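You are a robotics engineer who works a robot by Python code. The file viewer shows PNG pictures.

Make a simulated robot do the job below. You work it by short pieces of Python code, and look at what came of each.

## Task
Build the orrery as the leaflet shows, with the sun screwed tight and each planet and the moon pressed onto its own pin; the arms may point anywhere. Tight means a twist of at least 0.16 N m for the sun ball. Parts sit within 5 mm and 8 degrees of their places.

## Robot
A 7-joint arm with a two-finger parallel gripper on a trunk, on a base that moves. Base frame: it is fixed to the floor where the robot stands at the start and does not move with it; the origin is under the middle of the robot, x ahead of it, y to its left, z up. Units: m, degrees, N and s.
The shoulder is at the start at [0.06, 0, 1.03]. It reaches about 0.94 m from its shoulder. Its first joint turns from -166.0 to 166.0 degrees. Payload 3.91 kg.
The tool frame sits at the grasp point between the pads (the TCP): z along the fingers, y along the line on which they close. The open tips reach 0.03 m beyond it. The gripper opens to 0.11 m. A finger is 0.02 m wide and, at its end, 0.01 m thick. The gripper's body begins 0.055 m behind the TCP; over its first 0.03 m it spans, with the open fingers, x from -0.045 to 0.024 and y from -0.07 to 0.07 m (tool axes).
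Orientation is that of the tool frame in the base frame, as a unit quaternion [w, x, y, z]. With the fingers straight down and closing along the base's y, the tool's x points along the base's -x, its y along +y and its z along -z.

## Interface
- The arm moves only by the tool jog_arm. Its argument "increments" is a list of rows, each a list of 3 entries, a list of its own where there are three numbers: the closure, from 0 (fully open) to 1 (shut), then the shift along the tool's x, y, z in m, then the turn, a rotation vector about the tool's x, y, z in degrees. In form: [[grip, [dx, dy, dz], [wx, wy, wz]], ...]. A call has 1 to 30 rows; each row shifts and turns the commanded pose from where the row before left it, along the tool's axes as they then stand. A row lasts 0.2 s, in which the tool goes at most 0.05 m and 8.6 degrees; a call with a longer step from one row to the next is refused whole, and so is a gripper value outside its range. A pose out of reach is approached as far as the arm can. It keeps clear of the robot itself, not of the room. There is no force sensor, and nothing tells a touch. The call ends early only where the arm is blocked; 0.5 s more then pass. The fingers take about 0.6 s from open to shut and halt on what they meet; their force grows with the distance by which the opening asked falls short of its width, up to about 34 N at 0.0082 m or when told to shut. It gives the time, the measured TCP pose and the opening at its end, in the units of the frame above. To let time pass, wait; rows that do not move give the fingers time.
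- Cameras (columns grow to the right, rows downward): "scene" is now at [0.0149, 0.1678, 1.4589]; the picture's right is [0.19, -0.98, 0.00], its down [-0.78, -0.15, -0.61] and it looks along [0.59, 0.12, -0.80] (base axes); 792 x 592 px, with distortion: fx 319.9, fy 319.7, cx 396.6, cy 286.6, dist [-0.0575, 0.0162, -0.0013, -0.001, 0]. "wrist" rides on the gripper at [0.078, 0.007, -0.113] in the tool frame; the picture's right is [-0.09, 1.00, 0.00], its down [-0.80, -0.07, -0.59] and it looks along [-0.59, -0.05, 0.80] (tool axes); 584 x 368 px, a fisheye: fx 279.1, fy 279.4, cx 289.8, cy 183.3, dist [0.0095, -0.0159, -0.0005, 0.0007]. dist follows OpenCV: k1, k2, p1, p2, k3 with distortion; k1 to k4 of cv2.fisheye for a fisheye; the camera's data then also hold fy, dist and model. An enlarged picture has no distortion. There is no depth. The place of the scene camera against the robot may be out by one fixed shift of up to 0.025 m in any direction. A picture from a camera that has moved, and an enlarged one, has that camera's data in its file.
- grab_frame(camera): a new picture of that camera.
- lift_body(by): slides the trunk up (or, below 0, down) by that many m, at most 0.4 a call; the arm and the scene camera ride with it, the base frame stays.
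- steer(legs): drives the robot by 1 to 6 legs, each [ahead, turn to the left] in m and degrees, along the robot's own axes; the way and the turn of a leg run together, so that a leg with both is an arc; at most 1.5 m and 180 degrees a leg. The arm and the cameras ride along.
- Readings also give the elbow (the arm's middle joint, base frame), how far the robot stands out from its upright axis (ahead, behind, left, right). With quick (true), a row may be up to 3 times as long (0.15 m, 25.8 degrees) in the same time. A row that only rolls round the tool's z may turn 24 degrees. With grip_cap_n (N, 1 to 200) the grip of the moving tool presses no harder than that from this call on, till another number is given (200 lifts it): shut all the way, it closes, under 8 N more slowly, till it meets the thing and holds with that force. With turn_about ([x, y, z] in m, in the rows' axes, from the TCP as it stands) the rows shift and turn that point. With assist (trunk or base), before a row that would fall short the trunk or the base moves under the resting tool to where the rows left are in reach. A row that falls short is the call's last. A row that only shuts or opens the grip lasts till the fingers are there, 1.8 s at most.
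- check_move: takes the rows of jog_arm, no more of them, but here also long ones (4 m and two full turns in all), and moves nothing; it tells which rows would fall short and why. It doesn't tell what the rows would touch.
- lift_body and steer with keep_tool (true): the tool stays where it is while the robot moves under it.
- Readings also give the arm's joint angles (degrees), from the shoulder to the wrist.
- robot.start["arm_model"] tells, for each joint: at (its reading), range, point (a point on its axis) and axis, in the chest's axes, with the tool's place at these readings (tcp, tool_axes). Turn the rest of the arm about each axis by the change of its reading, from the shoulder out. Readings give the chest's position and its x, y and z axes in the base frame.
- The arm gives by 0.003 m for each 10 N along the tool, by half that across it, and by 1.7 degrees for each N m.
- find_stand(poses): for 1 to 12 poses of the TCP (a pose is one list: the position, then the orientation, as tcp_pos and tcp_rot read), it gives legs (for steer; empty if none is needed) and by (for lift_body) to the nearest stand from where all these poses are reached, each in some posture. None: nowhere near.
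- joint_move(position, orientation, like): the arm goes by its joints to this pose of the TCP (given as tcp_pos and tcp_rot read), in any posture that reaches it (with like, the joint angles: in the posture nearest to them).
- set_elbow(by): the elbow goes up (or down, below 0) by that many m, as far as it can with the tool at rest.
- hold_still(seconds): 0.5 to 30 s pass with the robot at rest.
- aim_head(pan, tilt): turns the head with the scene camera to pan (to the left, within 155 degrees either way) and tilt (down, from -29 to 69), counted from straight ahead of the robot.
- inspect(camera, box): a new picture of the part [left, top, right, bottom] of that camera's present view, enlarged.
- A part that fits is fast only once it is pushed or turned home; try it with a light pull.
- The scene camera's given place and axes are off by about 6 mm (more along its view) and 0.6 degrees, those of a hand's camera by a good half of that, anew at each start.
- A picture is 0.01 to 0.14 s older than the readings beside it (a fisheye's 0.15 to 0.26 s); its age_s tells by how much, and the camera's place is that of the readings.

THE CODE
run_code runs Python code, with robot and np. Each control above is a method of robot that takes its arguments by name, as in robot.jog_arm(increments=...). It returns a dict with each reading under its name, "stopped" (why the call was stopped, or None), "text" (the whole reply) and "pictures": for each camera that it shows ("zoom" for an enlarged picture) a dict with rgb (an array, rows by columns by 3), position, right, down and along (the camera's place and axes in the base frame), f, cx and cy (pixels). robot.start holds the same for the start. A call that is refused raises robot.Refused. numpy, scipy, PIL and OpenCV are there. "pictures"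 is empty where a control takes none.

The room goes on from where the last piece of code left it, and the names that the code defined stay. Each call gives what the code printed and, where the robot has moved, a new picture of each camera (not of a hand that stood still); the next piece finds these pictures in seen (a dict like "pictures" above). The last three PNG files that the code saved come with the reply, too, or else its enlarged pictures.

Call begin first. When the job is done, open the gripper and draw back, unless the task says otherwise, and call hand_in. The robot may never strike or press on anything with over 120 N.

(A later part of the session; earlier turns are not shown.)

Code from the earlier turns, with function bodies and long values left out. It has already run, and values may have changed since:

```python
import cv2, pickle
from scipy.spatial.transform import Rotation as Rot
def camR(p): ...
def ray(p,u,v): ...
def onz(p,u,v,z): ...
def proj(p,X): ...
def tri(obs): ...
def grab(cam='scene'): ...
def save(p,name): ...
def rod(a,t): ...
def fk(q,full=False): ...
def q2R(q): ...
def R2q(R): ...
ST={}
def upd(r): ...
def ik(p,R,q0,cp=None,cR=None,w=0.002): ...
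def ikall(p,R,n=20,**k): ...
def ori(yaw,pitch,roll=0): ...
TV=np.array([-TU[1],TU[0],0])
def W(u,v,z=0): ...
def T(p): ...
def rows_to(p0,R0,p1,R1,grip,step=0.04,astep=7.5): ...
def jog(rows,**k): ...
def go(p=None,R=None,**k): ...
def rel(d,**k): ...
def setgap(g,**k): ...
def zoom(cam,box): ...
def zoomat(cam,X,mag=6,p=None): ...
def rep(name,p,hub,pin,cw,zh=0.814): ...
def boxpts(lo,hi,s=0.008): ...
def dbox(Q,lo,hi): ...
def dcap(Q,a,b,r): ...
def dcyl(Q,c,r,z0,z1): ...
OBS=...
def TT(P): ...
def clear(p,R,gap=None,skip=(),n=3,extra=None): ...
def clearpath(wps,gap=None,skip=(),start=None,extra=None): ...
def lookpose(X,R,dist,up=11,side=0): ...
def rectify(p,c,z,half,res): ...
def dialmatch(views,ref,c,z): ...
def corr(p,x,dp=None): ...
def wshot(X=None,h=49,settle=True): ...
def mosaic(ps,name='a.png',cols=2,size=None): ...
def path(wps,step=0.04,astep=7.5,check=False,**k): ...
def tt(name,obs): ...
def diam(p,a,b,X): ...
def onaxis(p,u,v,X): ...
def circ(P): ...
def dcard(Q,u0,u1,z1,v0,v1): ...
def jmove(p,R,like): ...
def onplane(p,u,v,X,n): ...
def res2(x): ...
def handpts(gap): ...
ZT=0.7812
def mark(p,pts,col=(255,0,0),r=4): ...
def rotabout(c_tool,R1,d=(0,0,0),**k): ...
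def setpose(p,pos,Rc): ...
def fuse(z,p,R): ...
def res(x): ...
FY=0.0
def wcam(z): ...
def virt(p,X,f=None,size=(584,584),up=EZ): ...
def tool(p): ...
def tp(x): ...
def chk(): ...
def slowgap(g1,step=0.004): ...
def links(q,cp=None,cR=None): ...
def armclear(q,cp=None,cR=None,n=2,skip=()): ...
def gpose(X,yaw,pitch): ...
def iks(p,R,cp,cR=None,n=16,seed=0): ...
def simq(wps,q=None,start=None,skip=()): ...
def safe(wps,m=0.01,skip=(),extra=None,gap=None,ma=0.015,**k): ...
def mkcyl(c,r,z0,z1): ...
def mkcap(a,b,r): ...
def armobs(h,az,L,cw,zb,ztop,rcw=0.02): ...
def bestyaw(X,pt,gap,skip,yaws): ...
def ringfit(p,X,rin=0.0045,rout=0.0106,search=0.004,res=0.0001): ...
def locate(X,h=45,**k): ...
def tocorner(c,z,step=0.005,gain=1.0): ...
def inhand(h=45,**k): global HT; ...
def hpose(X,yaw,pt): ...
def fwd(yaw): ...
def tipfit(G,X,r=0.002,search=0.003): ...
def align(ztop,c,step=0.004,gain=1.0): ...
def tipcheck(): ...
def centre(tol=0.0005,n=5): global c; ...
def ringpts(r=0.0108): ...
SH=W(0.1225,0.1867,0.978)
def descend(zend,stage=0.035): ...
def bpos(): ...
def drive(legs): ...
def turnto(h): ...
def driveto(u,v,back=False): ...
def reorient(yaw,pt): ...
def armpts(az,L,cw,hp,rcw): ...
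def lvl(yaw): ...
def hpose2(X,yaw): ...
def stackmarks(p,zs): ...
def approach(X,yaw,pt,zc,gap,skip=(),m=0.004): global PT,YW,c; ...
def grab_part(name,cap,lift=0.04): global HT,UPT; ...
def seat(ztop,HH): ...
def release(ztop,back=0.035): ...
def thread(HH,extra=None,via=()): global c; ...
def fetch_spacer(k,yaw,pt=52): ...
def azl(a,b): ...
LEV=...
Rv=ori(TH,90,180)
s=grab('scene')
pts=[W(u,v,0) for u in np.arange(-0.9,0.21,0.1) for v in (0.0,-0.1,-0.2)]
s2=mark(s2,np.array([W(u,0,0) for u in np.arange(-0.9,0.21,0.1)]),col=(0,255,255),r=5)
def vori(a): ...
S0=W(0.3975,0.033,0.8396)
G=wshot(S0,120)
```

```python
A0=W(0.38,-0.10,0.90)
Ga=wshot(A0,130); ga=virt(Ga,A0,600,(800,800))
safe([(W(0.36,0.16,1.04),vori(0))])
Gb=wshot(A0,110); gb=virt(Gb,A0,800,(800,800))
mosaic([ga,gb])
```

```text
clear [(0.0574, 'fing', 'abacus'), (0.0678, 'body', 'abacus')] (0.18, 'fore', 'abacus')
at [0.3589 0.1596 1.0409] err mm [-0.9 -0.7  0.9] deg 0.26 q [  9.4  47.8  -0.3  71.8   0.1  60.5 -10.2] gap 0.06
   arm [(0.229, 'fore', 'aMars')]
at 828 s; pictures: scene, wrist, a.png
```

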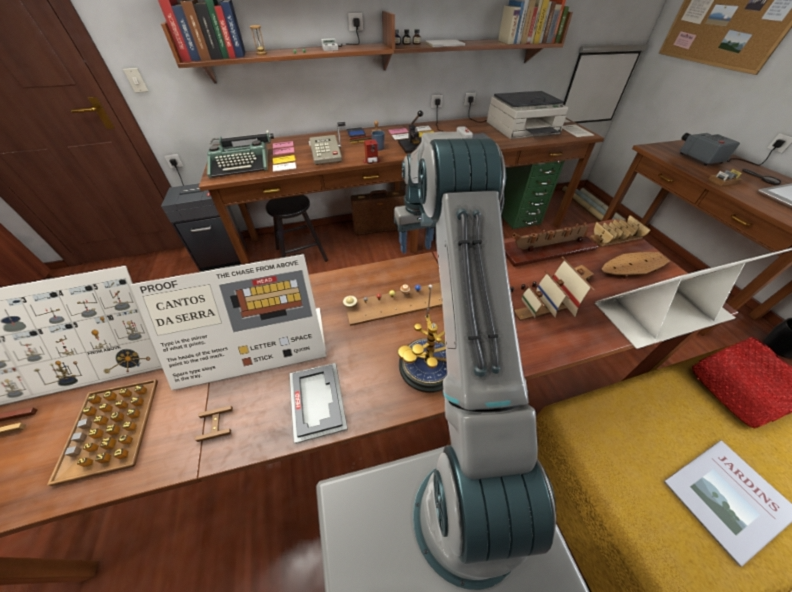

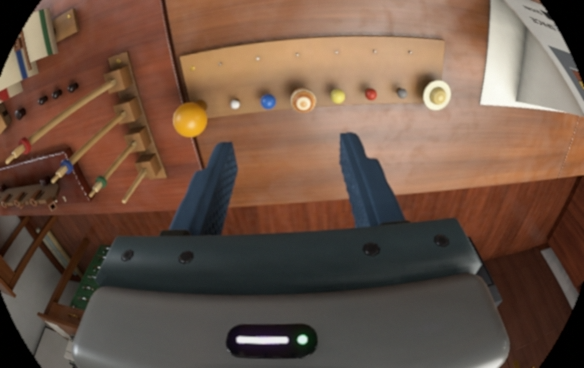

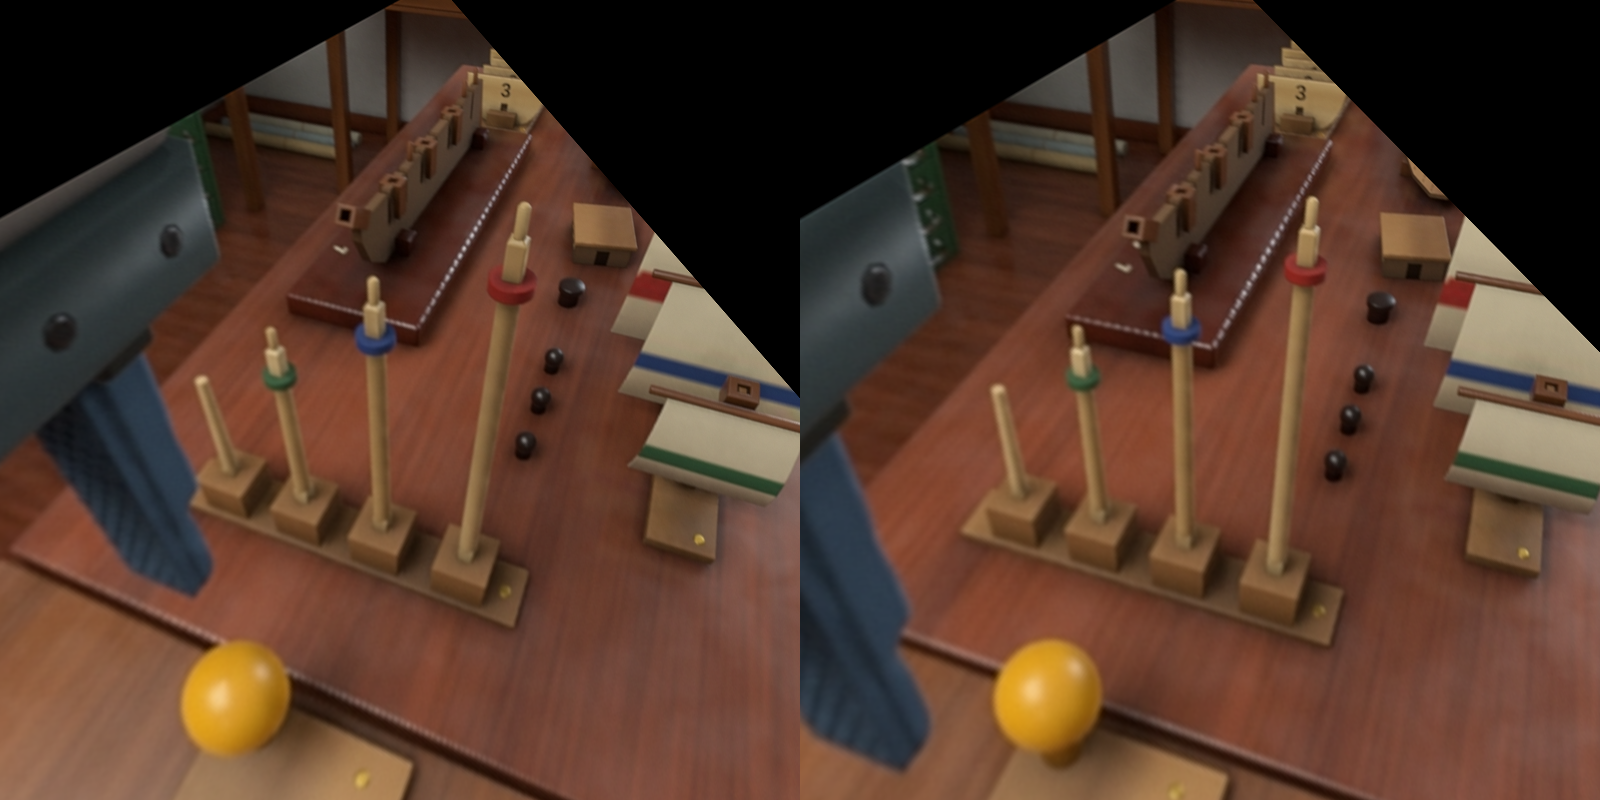

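```python
feet=[((466,553),(1277-800,568)),((381,522),(1185-800,540)),((303,493),(1099-800,515)),((229,470),(1019-800,492))]
tops=[((524,203),(1312-800,198)),((373,278),(1181-800,270)),((271,328),(1078-800,326)),((202,377),(999-800,386))]
MAST=[]
print(T(onz(ga,514,626,ZT)),T(onz(gb,530,645,ZT)))
for (fa,fb),(ta,tb) in zip(feet,tops):
    F=onz(ga,*fa,ZT+0.033); F2=onz(gb,*fb,ZT+0.033); print(T(F),T(F2),T(onaxis(ga,*ta,F)),T(onaxis(gb,*tb,F2)))
    MAST.append((T(F),T(onaxis(ga,*ta,F))[2]))
```

```text
[ 0.2982 -0.0682  0.7812] [ 0.2964 -0.0696  0.7812]
Traceback (most recent call last):
  File "code127", line 6, in <module>
    F=onz(ga,*fa,ZT+0.033); F2=onz(gb,*fb,ZT+0.033); print(T(F),T(F2),T(onaxis(ga,*ta,F)),T(onaxis(gb,*tb,F2)))
                                                                      ~^^^^^^^^^^^^^^^^^^
  File "code7", line 48, in T
    p=np.array(p,float); p=np.r_[p,0] if len(p)==2 else p
                                         ~~~^^^
TypeError: len() of unsized object
at 828 s; pictures: none, as the robot has not moved
```

```python
MAST=[]
for (fa,fb),(ta,tb) in zip(feet,tops):
    F=onz(ga,*fa,ZT+0.033); F2=onz(gb,*fb,ZT+0.033); print(T(F),T(F2),onaxis(ga,*ta,F),onaxis(gb,*tb,F2))
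    MAST.append((T(F),float(onaxis(ga,*ta,F))))
```

```text
[ 0.3336 -0.0823  0.8142] [ 0.3309 -0.0825  0.8142] 1.020832689007391 1.0214139218146923
[ 0.3839 -0.0823  0.8142] [ 0.3818 -0.0829  0.8142] 0.9806245669907614 0.9813041877216289
[ 0.4341 -0.0825  0.8142] [ 0.4322 -0.0825  0.8142] 0.9402584124624175 0.9414408179513911
[ 0.4835 -0.08    0.8142] [ 0.4819 -0.082   0.8142] 0.8927779828628012 0.8920712774331202
at 828 s; pictures: none, as the robot has not moved
```

```python
OBS['abacus']=lambda Q:np.minimum.reduce([dcyl(Q,m[0][:2],0.013,0.78,m[1]+0.003) for m in MAST]+[dbox(Q,[0.29,-0.105,0.78],[0.52,-0.06,0.82]),dbox(Q,[0.1,-0.9,0.78],[0.6,-0.15,0.95])])
from scipy.ndimage import map_coordinates as mc
def ballfit(G,X,r,tol=0.3,fixr=False,amask=None,n=400):
    """outline of a ball: gives the ray to its centre and its angular radius"""
    o=G['position']; D=np.linalg.norm(X-o); ang=np.arcsin(r/D); rp=n*0.3; f=rp/np.tan(ang)
    up=-np.array(G['down'])
    V=virt(G,X,f,(n,n),up=up); im=cv2.GaussianBlur(V['rgb'].astype(np.float32),(0,0),1.5); im=np.sqrt(im+8)
    cx,cy=proj(V,X); th=np.linspace(0,2*np.pi,180,endpoint=False); R_=rp; t=tol
    rng=np.random.default_rng(0)
    for it in range(2):
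        rs=np.arange(R_*(1-t),R_*(1+t),0.5); xs=cx+np.outer(np.cos(th),rs); ys=cy+np.outer(np.sin(th),rs)
        pr=np.stack([mc(im[...,k],[ys,xs],order=1,mode='nearest') for k in range(3)],-1); g=np.linalg.norm(np.gradient(pr,axis=1),axis=2)
        k=g.argmax(1); P=np.c_[xs[np.arange(180),k],ys[np.arange(180),k]]
        if amask is not None: P=P[amask(np.degrees(th))]
        def circ(Q):
            A=np.c_[2*Q,np.ones(len(Q))]; s=np.linalg.lstsq(A,(Q**2).sum(1),rcond=None)[0]; return s[0],s[1],np.sqrt(max(s[2]+s[0]**2+s[1]**2,1e-9))
        best=None
        for _ in range(400):
            a,b,R1=circ(P[rng.choice(len(P),3,replace=False)])
            if abs(R1/rp-1)>0.25: continue
            inl=np.abs(np.hypot(P[:,0]-a,P[:,1]-b)-R1)<1.6
            if best is None or inl.sum()>best.sum(): best=inl
        for _ in range(2):
            cx,cy,R_=circ(P[best]); best=np.abs(np.hypot(P[:,0]-cx,P[:,1]-cy)-R_)<1.8
        t=0.07
    out=V['rgb'].copy()
    for p_,i in zip(P,best): cv2.circle(out,(int(round(p_[0])),int(round(p_[1]))),1,(0,255,0) if i else (255,0,0),-1)
    o,d=ray(V,cx,cy); a=np.arctan(R_/f)
    return dict(o=o,d=d,a=a,im=out,n=int(best.sum()),obs=(V,cx,cy),X=o+d*r/np.sin(a))
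b1=ballfit(G,S0,0.022); G2=wshot(S0,45); b2=ballfit(G2,S0,0.022)
safe([(W(0.3975,0.06,1.04),vori(90)),(W(0.3975,0.033,0.93),vori(90))],step=0.025)
G3=wshot(S0,55); b3=ballfit(G3,S0,0.022)
X,res=tri([b['obs'] for b in (b1,b2,b3)]); print(T(X),res)
for b in (b1,b2,b3): print(T(b['X']),b['n'],np.sin(b['a'])*np.linalg.norm(X-b['o']))
mosaic([b['im'] for b in (b1,b2,b3)],cols=3)
```

```text
clear [(0.0453, 'fing', 'sun'), (0.0573, 'body', 'abacus')] (0.107, 'fore', 'abacus')
at [0.3964 0.0327 0.9294] err mm [-1.  -0.6 -0.6] deg 0.24 q [ 12.9  70.2 -17.1  47.4  18.1  64.3  62.6] gap 0.06
   arm [(0.106, 'fore', 'abacus')]
[0.3988 0.0322 0.8407] [0.61, 0.59, 0.19]
[0.4006 0.0316 0.8376] 123 0.021729188006602344
[0.3999 0.0307 0.8363] 180 0.021713301890740815
[0.3986 0.0301 0.8359] 180 0.021474222418678954
at 833 s; pictures: scene, wrist, a.png
```

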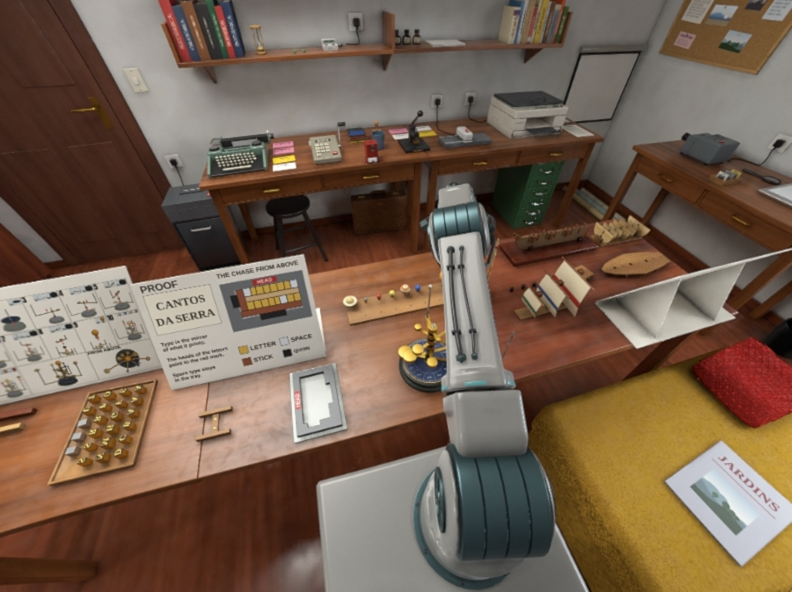

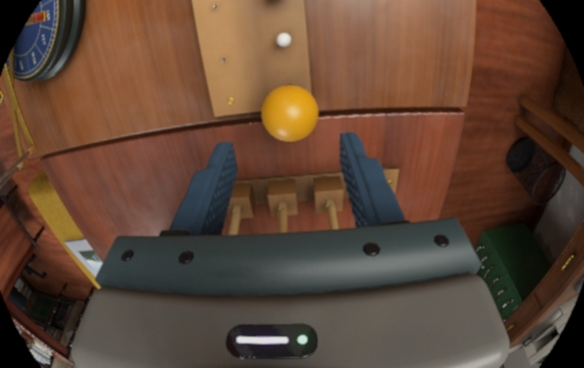

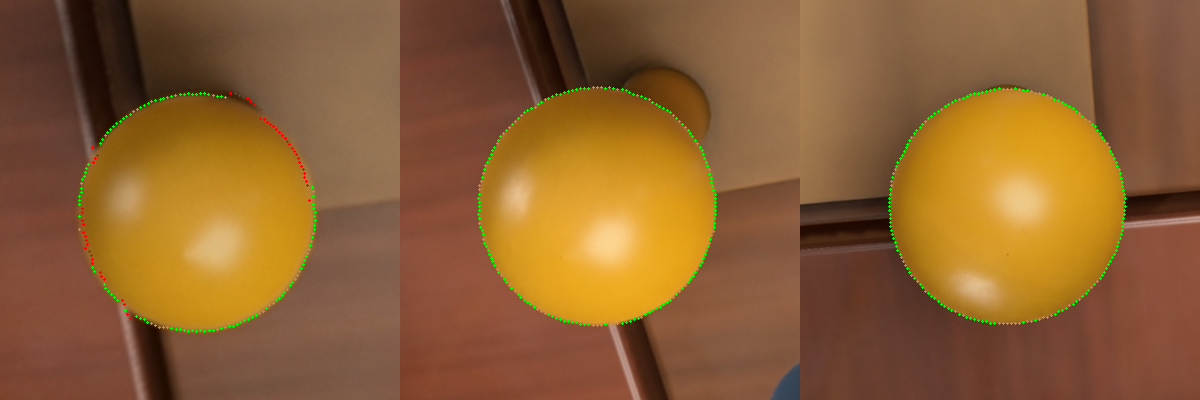

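```python
S0=X.copy(); RS=0.0216
def vfix(R0):
    e=Rot.from_matrix(R0@ST['fR'].T)
    return e.as_matrix()@ST['R'] if np.degrees(e.magnitude())>0.2 else None
def atz(b,z): return b['o']+b['d']*(z-b['o'][2])/b['d'][2]
print(FY)
safe([(ST['p']+np.r_[(S0-ST['fp'])[:2],0.882-ST['fp'][2]],vfix(vori(90)))],skip=('sun',),step=0.012)
G4=wshot(S0,60); b4=ballfit(G4,S0,RS); print(T(b4['X']),T(atz(b4,S0[2])),T(ST['fp']))
go(ST['p']+np.r_[(atz(b4,S0[2])-ST['fp'])[:2]*0.8,S0[2]+0.016-ST['fp'][2]],vfix(vori(90)),step=0.006)
G5=wshot(S0,80); b5=ballfit(G5,S0,RS); print(T(b5['X']),T(atz(b5,S0[2])),T(ST['fp']),'in tool',(ST['fR'].T@(atz(b5,S0[2])-ST['fp'])*1000).round(1),Rot.from_matrix(vori(90).T@ST['fR']).as_rotvec(degrees=True))
mosaic([G5,b5['im']],size=(584,584))
```

```text
0.0
clear [(0.0535, 'wrist', 'abacus'), (0.0568, 'body', 'abacus')] (0.078, 'fore', 'abacus')
at [0.3998 0.0337 0.8827] err mm [1.1 1.6 1.2] deg 0.39 q [ 13.1  75.5 -16.9  44.3  18.2  62.   63.3] gap 0.06
   arm [(0.081, 'fore', 'abacus')]
[0.399  0.0322 0.8393] [0.3991 0.033  0.8407] [0.3998 0.033  0.8814]
at [0.4    0.0324 0.857 ] err mm [ 0.9 -0.4 -0.2] deg 0.34 q [ 13.6  78.2 -16.4  42.7  18.6  60.9  63.2] gap 0.06
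[0.3997 0.0316 0.8388] [0.3998 0.0328 0.8407] [0.4001 0.0327 0.8576] in tool [-0.  -0.3 16.8] [-0.0281  0.2498 -0.0265]
at 837 s; pictures: scene, wrist, a.png
```

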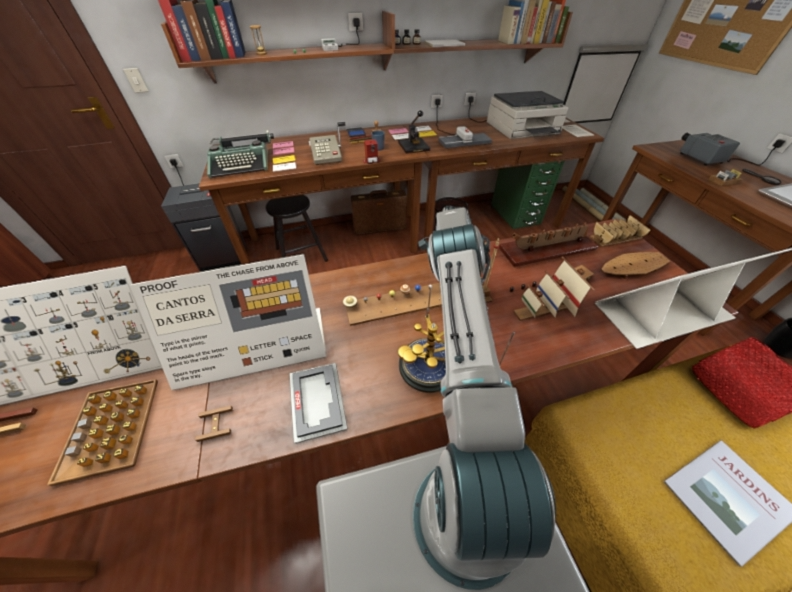

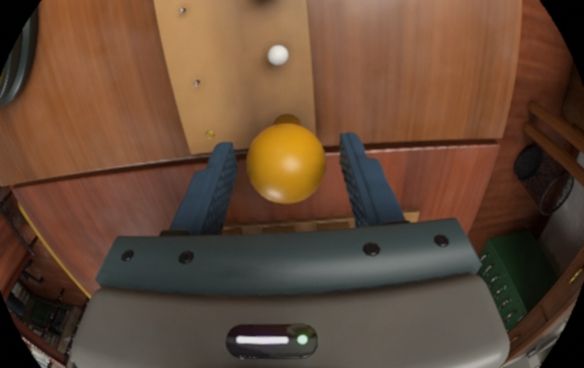

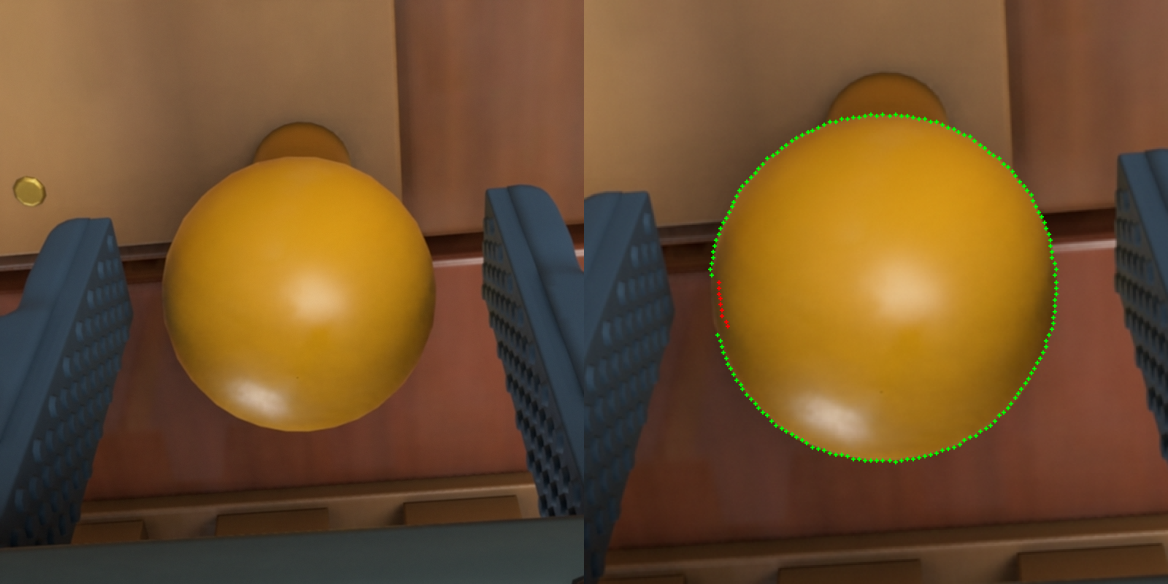

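```python
slowgap(0.048); setgap(0.0,grip_cap_n=25); 
G6=wshot(S0,60); b6=ballfit(G6,S0,RS); print(ST['gap'],'in tool',(ST['fR'].T@(b6['X']-ST['fp'])*1000).round(2))
rel([0,0,0.005],step=0.002)
G7=wshot(S0,60); b7=ballfit(G7,S0+[0,0,0.005],RS); print(ST['gap'],'in tool',(ST['fR'].T@(b7['X']-ST['fp'])*1000).round(2))
mosaic([G6,G7],size=(584,584))
```

```text
gap 0.0477
gap 0.0411
0.0411 in tool [-1.44 -0.08 18.74]
at [0.3987 0.0332 0.8602] err mm [-1.   0.4 -1.9] deg 0.00 q [ 13.6  77.8 -16.4  43.   18.5  61.1  63.1] gap 0.0411
0.0411 in tool [-1.45 -0.11 18.84]
at 840 s; pictures: scene, wrist, a.png
```

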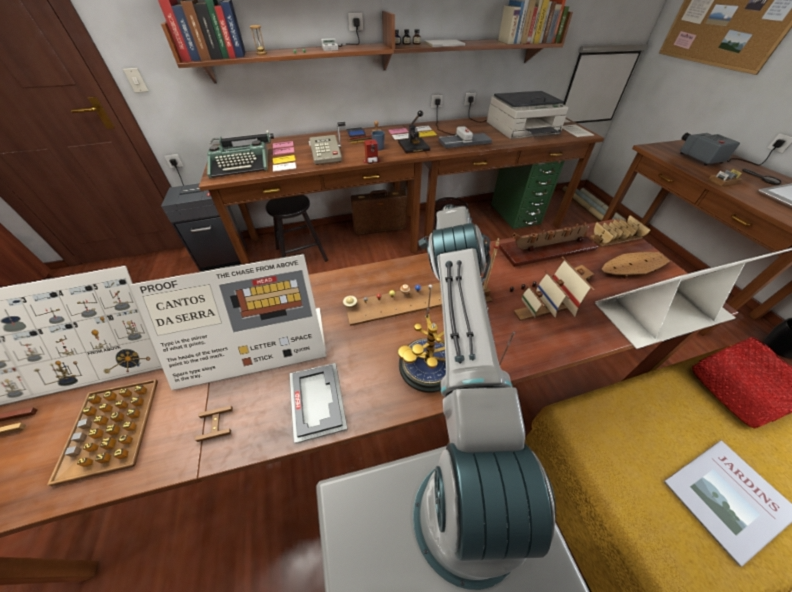

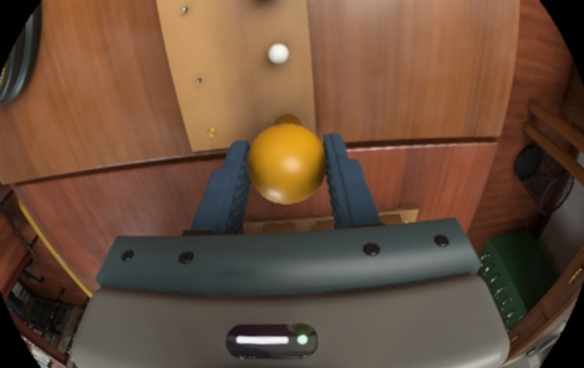

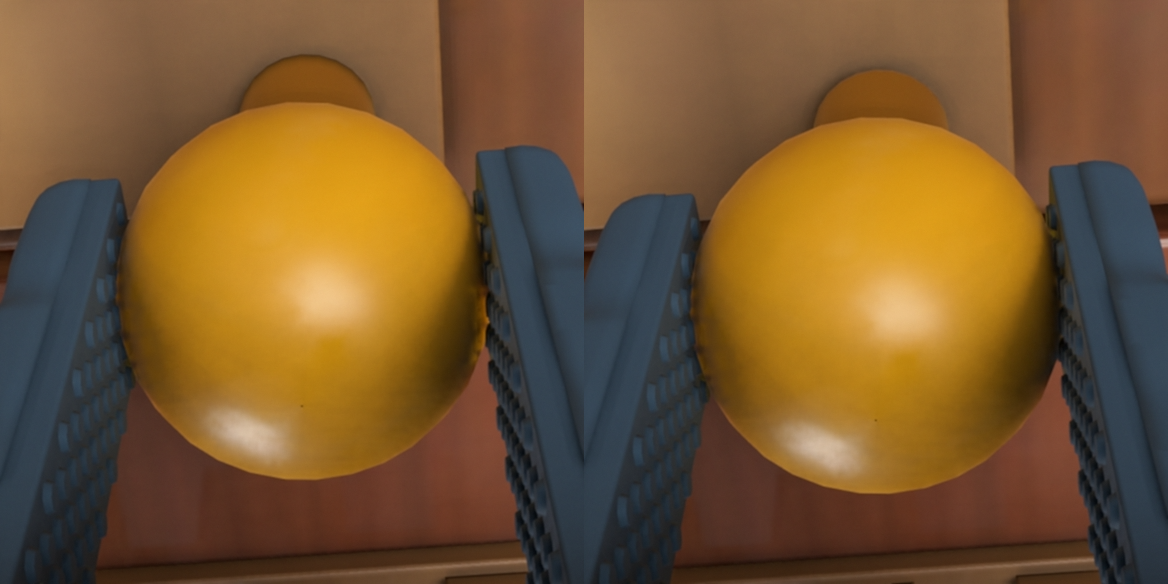

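```python
rel([0,0,0.04],step=0.004); G8=wshot(S0,70)
OBS.pop('sun')
SUNPTS=np.array([[0.009*np.cos(t),0.009*np.sin(t),0.068] for t in np.linspace(0,6.28,12)]+[[0.022*np.cos(t),0.022*np.sin(t),0.017] for t in np.linspace(0,6.28,12)])
safe([(W(0.39,0.07,1.12),vori(90)),(W(0.22,0.30,1.20),vori(90)),(W(0.15,0.36,1.30),vori(90))],extra=SUNPTS,step=0.03)
wshot(); s=grab('scene'); z1=zoomat('scene',tp([0,0,0.03]),6,s); mosaic([G8,z1]); print(T(s['position']))
```

```text
at [0.4001 0.0323 0.9022] err mm [ 0.4 -0.7  2.3] deg 0.00 q [ 13.2  73.4 -16.7  45.3  18.1  63.2  63. ] gap 0.0411
clear [(0.0544, 'held', 'moon'), (0.0561, 'held', 'board')] (0.1, 'fore', 'abacus')
at [0.1507 0.3624 1.2999] err mm [ 0.   2.5 -0.1] deg 0.14 q [-28.1   5.1 -16.2  96.1   1.6  78.9 101.3] gap 0.0411
   arm [(0.326, 'upper', 'aVenus')]
[-0.296   0.3932  1.6011]
at 849 s; pictures: scene, wrist, a.png
```

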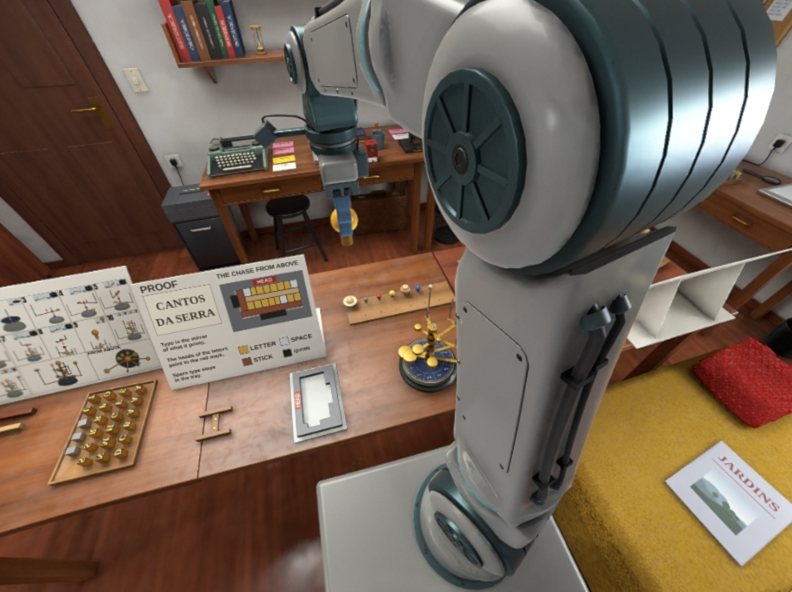

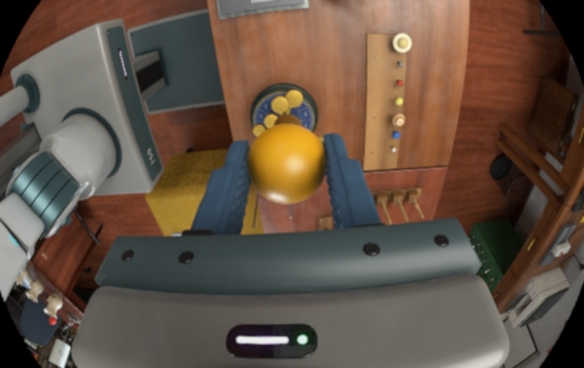

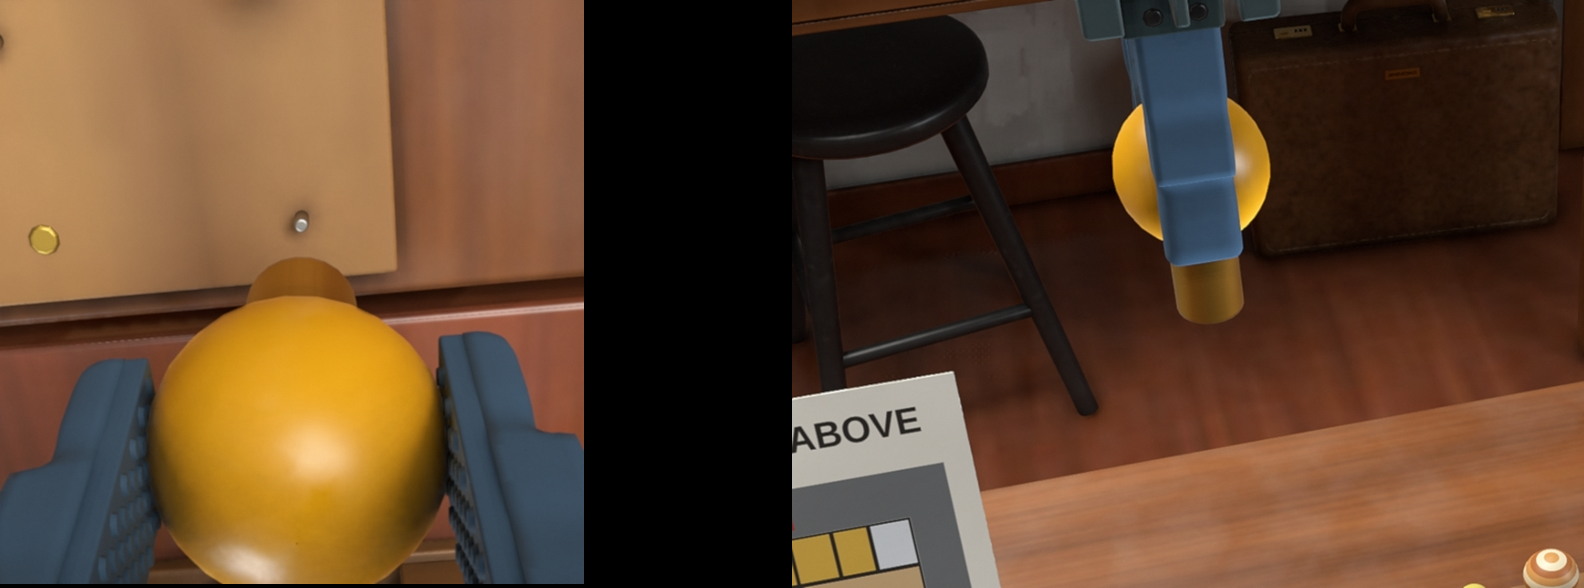

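```python
d=T(tp([0,0,0.017]))-T(s['position']); azc=np.degrees(np.arctan2(d[1],d[0])); print(azc)
safe([(W(0.10,0.39,1.42),vori(90))],extra=SUNPTS,step=0.03)
G9=wshot(tp([0,0,0.03]),60); b9=ballfit(G9,tp([-0.0014,0,0.0188]),RS); print('in tool',(ST['fR'].T@(b9['X']-ST['fp'])*1000).round(2))
s=grab('scene'); z1=zoomat('scene',tp([0,0,0.03]),8,s)
v1=virt(z1,tp([0,0,0.02]),3600,(900,900)); save(v1,'a.png')
print(T(s['position']),T(ST['fp']))
```

```text
-3.86660366790135
clear [(0.2743, 'held', 'proofback'), (0.275, 'fing', 'proofback')] (0.327, 'upper', 'aVenus')
at [0.0996 0.3907 1.4193] err mm [-0.5  0.6 -0.7] deg 0.36 q [-31.3   0.1 -12.2  82.2  -0.1  97.8 108.9] gap 0.0411
   arm [(0.327, 'upper', 'aVenus')]
in tool [-27.73  -2.69  65.54]
[-0.2959  0.3933  1.6011] [0.0995 0.3904 1.4188]
at 851 s; pictures: scene, wrist, a.png
```

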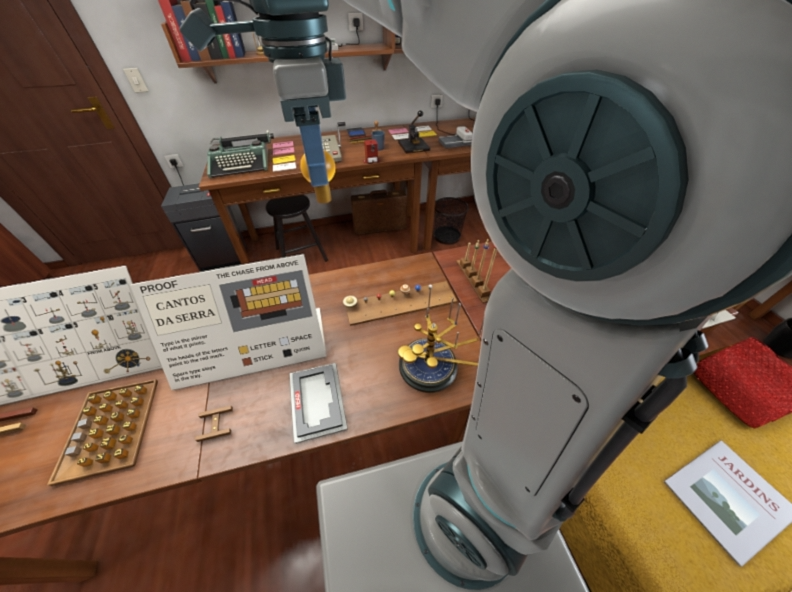

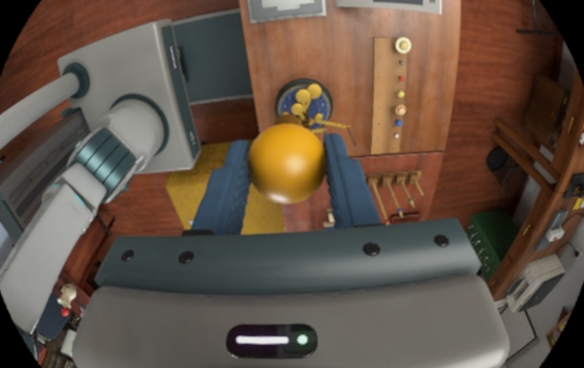

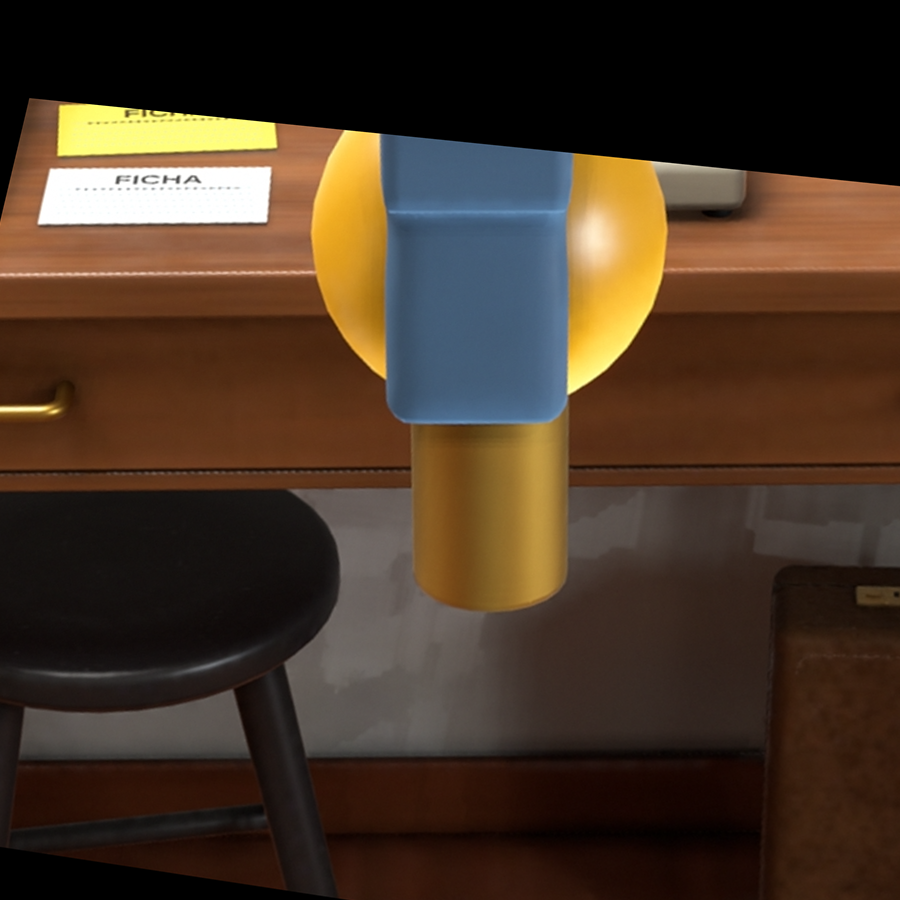

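```python
SB=np.array([-0.0018,-0.0001,0.0675]); SC=np.array([-0.0017,-0.0001,0.0192])
safe([(W(0.12,0.24,1.25),vori(45))],extra=SUNPTS,step=0.03)
jmove(W(0.1225,0.1867,1.20),vori(-90),[14,8,0,110,0,60,-104])
R=vori(-90); safe([(SH+[0,0,0.025]-R@SB,R)],extra=SUNPTS,step=0.02)
wshot(); G=wshot(SH,45,False); c,rr,im=tipfit(G,SH); print('tip',T(c),rr,'sleeve',T(tp(SB)),Rot.from_matrix(R.T@ST['fR']).as_rotvec(degrees=True))
b=ballfit(wshot(tp(SC),60,False),tp(SC),0.0217); print('ball in tool',(ST['fR'].T@(b['X']-ST['fp'])*1000).round(2))
s=grab('scene'); z1=zoomat('scene',SH,6,s); v1=virt(z1,SH+[0,0,0.01],3000,(584,584))
mosaic([G,v1])
```

```text
clear [(0.1982, 'held', 'aMerc'), (0.208, 'held', 'shaft')] (0.327, 'upper', 'aVenus')
at [0.1204 0.2373 1.2492] err mm [ 1.2 -2.5 -0.8] deg 0.44 q [-19.8   0.1 -24.2 109.9   0.   69.8  40.3] gap 0.0411
   arm [(0.327, 'upper', 'aVenus')]
jm at [0.1236 0.1861 1.1995] [  11.6    4.1    0.   113.7   -0.2   62.2 -101.8] elbow [-0.1951  0.2546  1.5346]
clear [(0.0247, 'held', 'shaft'), (0.0325, 'held', 'aMerc')] (0.23, 'fore', 'aMerc')
at [0.1218 0.1858 1.0702] err mm [-0.9  0.7 -0.3] deg 0.36 q [  12.2   14.9    0.1  124.4    0.5   40.7 -103.1] gap 0.0411
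   arm [(0.23, 'fore', 'aMerc')]
tip [0.1223 0.1862 0.978 ] [0.002 0.002] sleeve [0.1215 0.1878 1.0034] [ 0.0265 -0.2808 -0.233 ]
ball in tool [-1.72 -0.05 19.04]
at 858 s; pictures: scene, wrist, a.png
```

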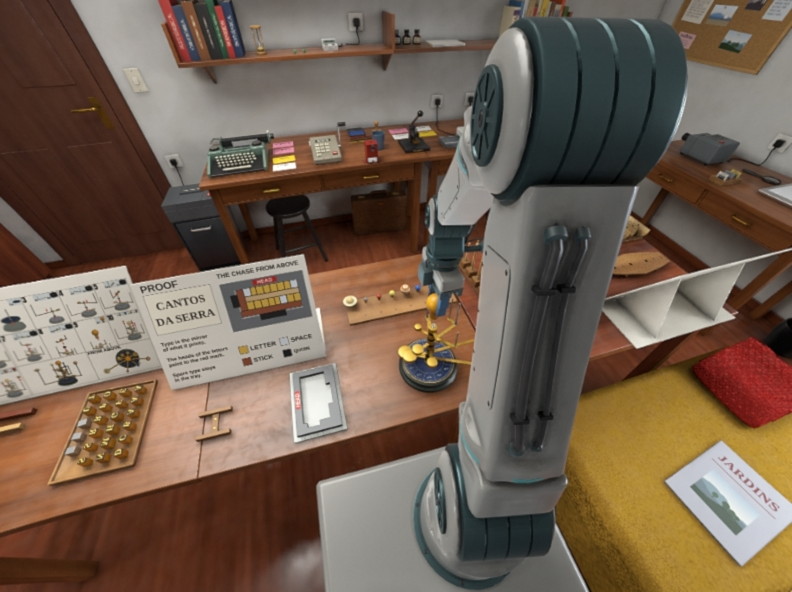

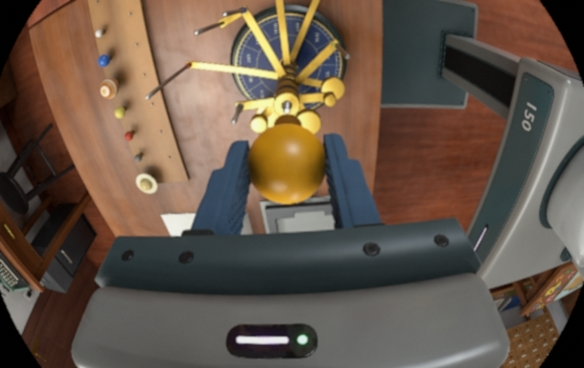

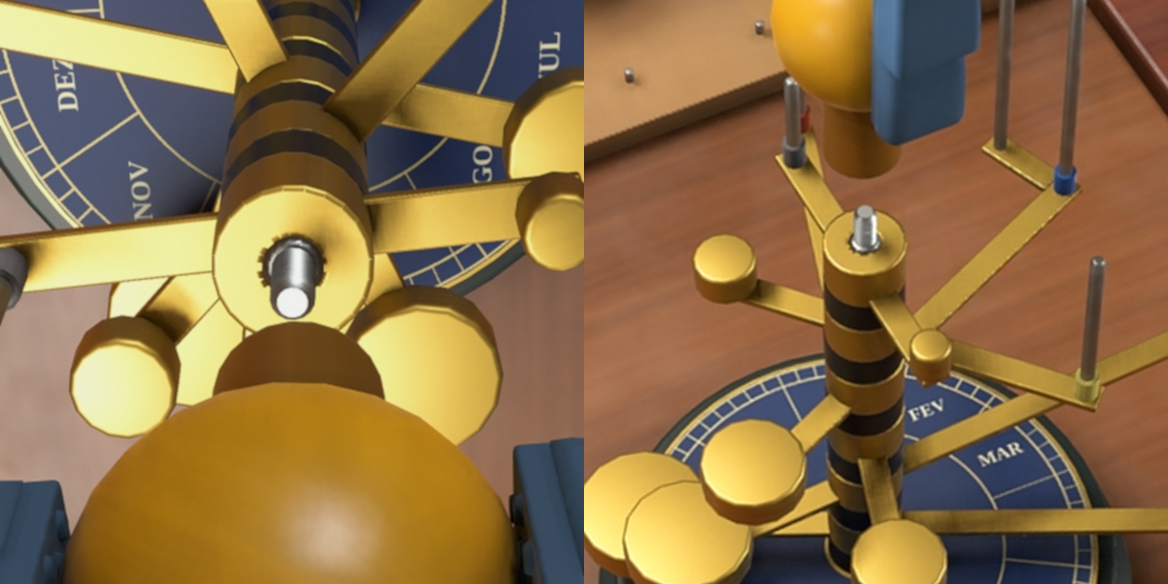

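```python
def sview(X=None,f=7000,size=(584,584)):
    X=SH if X is None else X
    s=grab('scene'); z1=zoomat('scene',X+SOFF,8,s); return virt(z1,X+SOFF,f,size)
SOFF=np.zeros(3)
u,v=865-584,211; SOFF=onplane(v1,u,v,SH,v1['along'])-SH; print(SOFF)
def hubfit(h=40):
    G=wshot(np.r_[SH[:2],0.9647],h); X=np.r_[SH[:2],LEV[12]]
    c,r,im=ringfit(G,X,rin=0.0108,rout=0.0108,search=0.002); return c,r,im,G
go(ST['p']+np.r_[(c-tp(SB))[:2]*0.8,0.981-tp(SB)[2]],vfix(vori(-90)),step=0.005)
c,r,im,G=hubfit(); print('hub',T(c),r,'sleeve',T(tp(SB)),Rot.from_matrix(R.T@ST['fR']).as_rotvec(degrees=True))
def circ3(X,r,n=36): return np.array([X+r*np.array([np.cos(t),np.sin(t),0]) for t in np.linspace(0,2*np.pi,n,endpoint=False)])
v2=sview(); mosaic([mark(G,np.vstack([circ3(tp(SB),0.0095),circ3(c,0.0108)]),r=1),v2])
```

```text
[ 0.0216 -0.0013  0.0163]
at [0.1217 0.1845 1.0496] err mm [-0.2 -0.4  1.3] deg 0.38 q [  12.    17.3   -0.1  125.6    0.    36.9 -102.4] gap 0.0411
hub [0.1224 0.1878 0.9647] [0.0107 0.0107] sleeve [0.1223 0.1872 0.9828] [ 0.2291 -0.0425  0.1396]
at 860 s; pictures: scene, wrist, a.png
```

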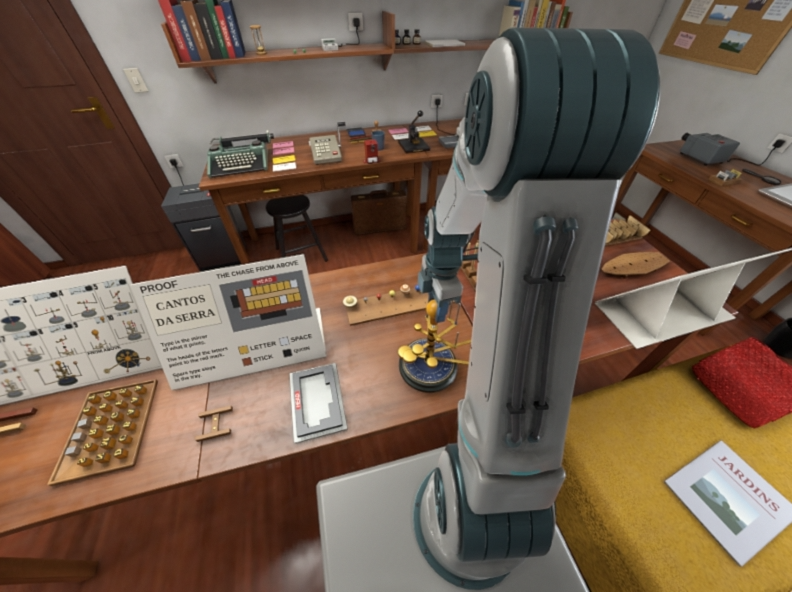

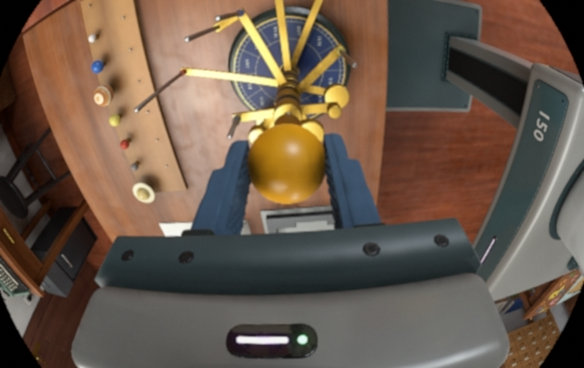

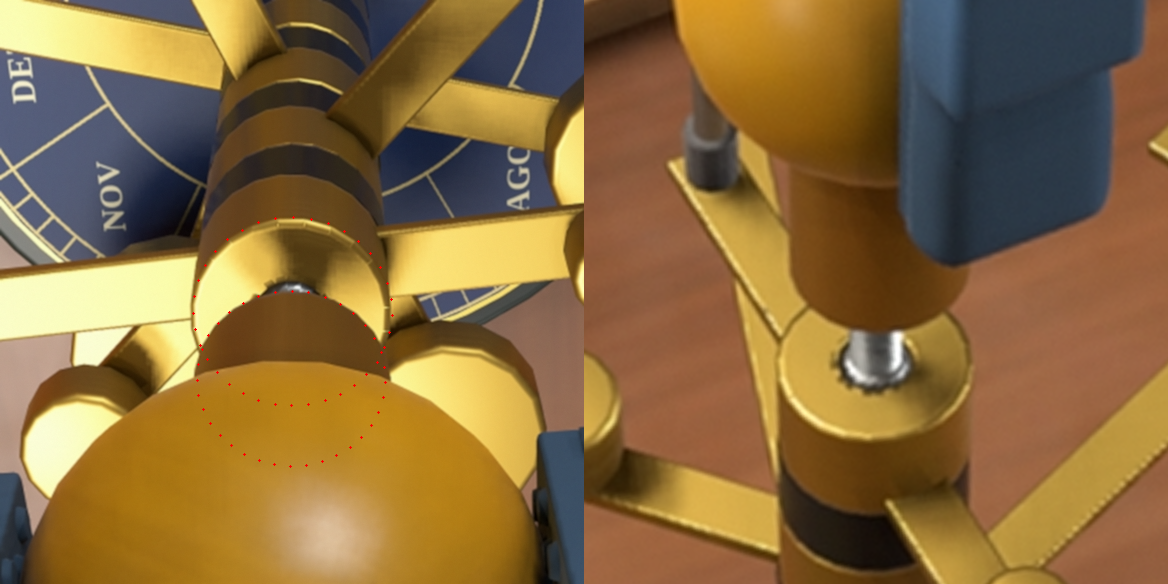

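```python
def ballhand():
    G=wshot(tp(SC),60); b=ballfit(G,tp(SC),0.0217); return (ST['fR'].T@(b['X']-ST['fp'])*1000).round(2),G
vs=[]; cz=tp(SB)[2]
for k in range(3):
    rel([0,0,-0.003],step=0.0015); cz-=0.003
    bh,G=ballhand(); print('cmd %.4f'%cz,'sleeve',T(tp(SB)),'ball',bh); vs.append(sview(size=(400,584)))
mosaic(vs,cols=3)
```

```text
at [0.1222 0.1851 1.0463] err mm [ 0.3  0.2 -0.5] deg 0.00 q [  12.    17.8    0.   125.6    0.    36.4 -102.4] gap 0.0411
cmd 0.9798 sleeve [0.1227 0.187  0.979 ] ball [-1.89 -0.09 19.51]
at [0.1227 0.1839 1.0424] err mm [ 0.7 -1.1 -0.8] deg 0.00 q [  12.1   18.1    0.   125.7    0.1   35.9 -102.6] gap 0.0411
cmd 0.9768 sleeve [0.1224 0.1863 0.9754] ball [-1.84 -0.08 19.41]
at [0.1225 0.1856 1.0398] err mm [-0.3  1.4  0.3] deg 0.11 q [  12.2   18.3    0.   126.     0.2   35.4 -102.6] gap 0.0411
cmd 0.9738 sleeve [0.1222 0.1872 0.9726] ball [-1.8  -0.03 19.3 ]
at 864 s; pictures: scene, wrist, a.png
```

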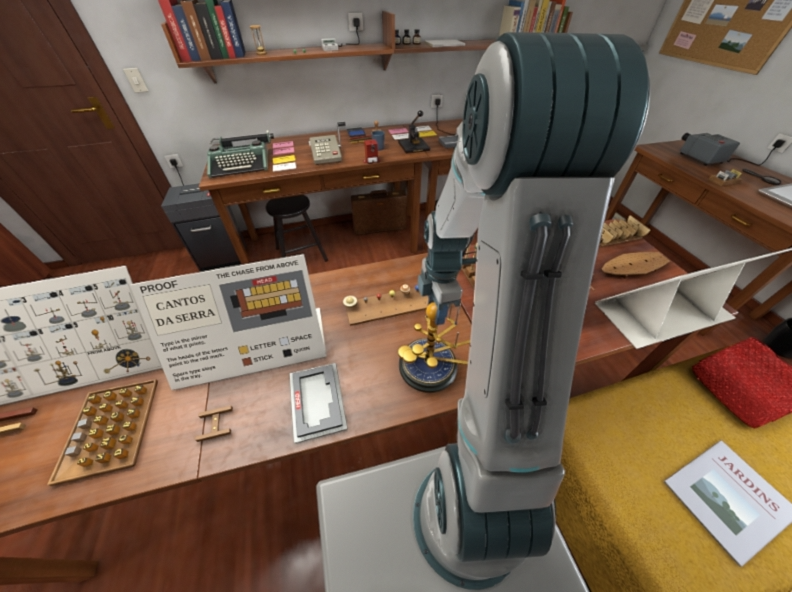

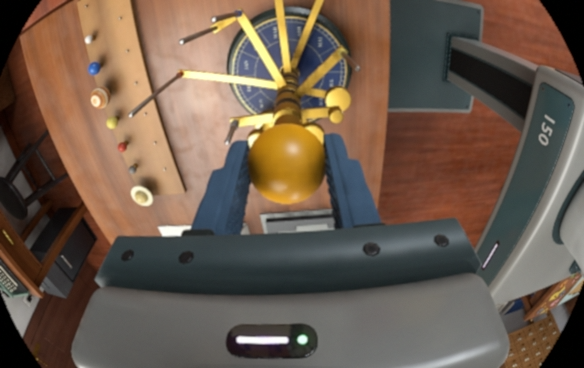

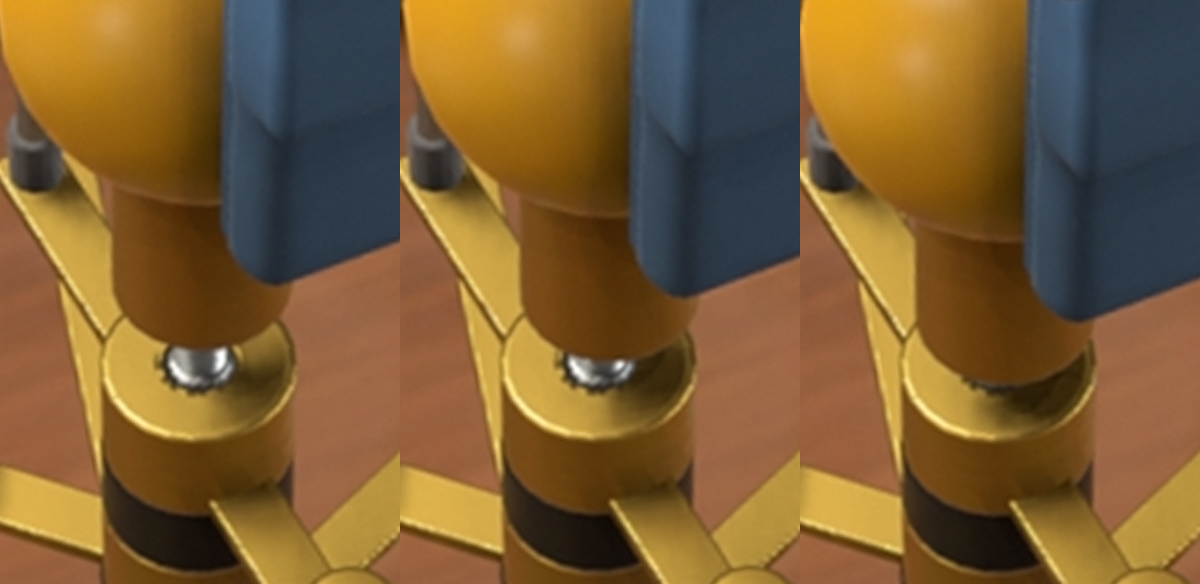

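```python
def sgap(v):
    """gap between sleeve and top hub, from the head camera's picture (mm), and the sleeve's sideways offset"""
    im=cv2.GaussianBlur(v['rgb'].astype(np.float32),(0,0),1.2); w=im.shape[1]//2
    return im
vs=[]; cz=tp(SB)[2]
for k in range(2):
    rel(np.r_[TV[:2]*0.0003,-0.002],step=0.001); cz-=0.002
    bh,G=ballhand(); print('cmd %.4f'%cz,'sleeve',T(tp(SB)),'ball',bh); vs.append(sview(size=(400,584)))
mosaic(vs+[cv2.resize(G['rgb'],(584,584))],cols=3)
```

```text
at [0.1215 0.1845 1.0375] err mm [-0.7 -1.7  0.2] deg 0.00 q [  12.1   18.7    0.   126.     0.    35.1 -102.4] gap 0.0411
cmd 0.9706 sleeve [0.1217 0.1861 0.9705] ball [-1.83 -0.06 19.37]
at [0.122  0.186  1.0364] err mm [0.2 1.2 0.9] deg 0.11 q [  12.    19.     0.   126.     0.    34.9 -102.3] gap 0.0411
cmd 0.9686 sleeve [0.1228 0.1878 0.9691] ball [-1.84 -0.06 19.52]
at 867 s; pictures: scene, wrist, a.png
```

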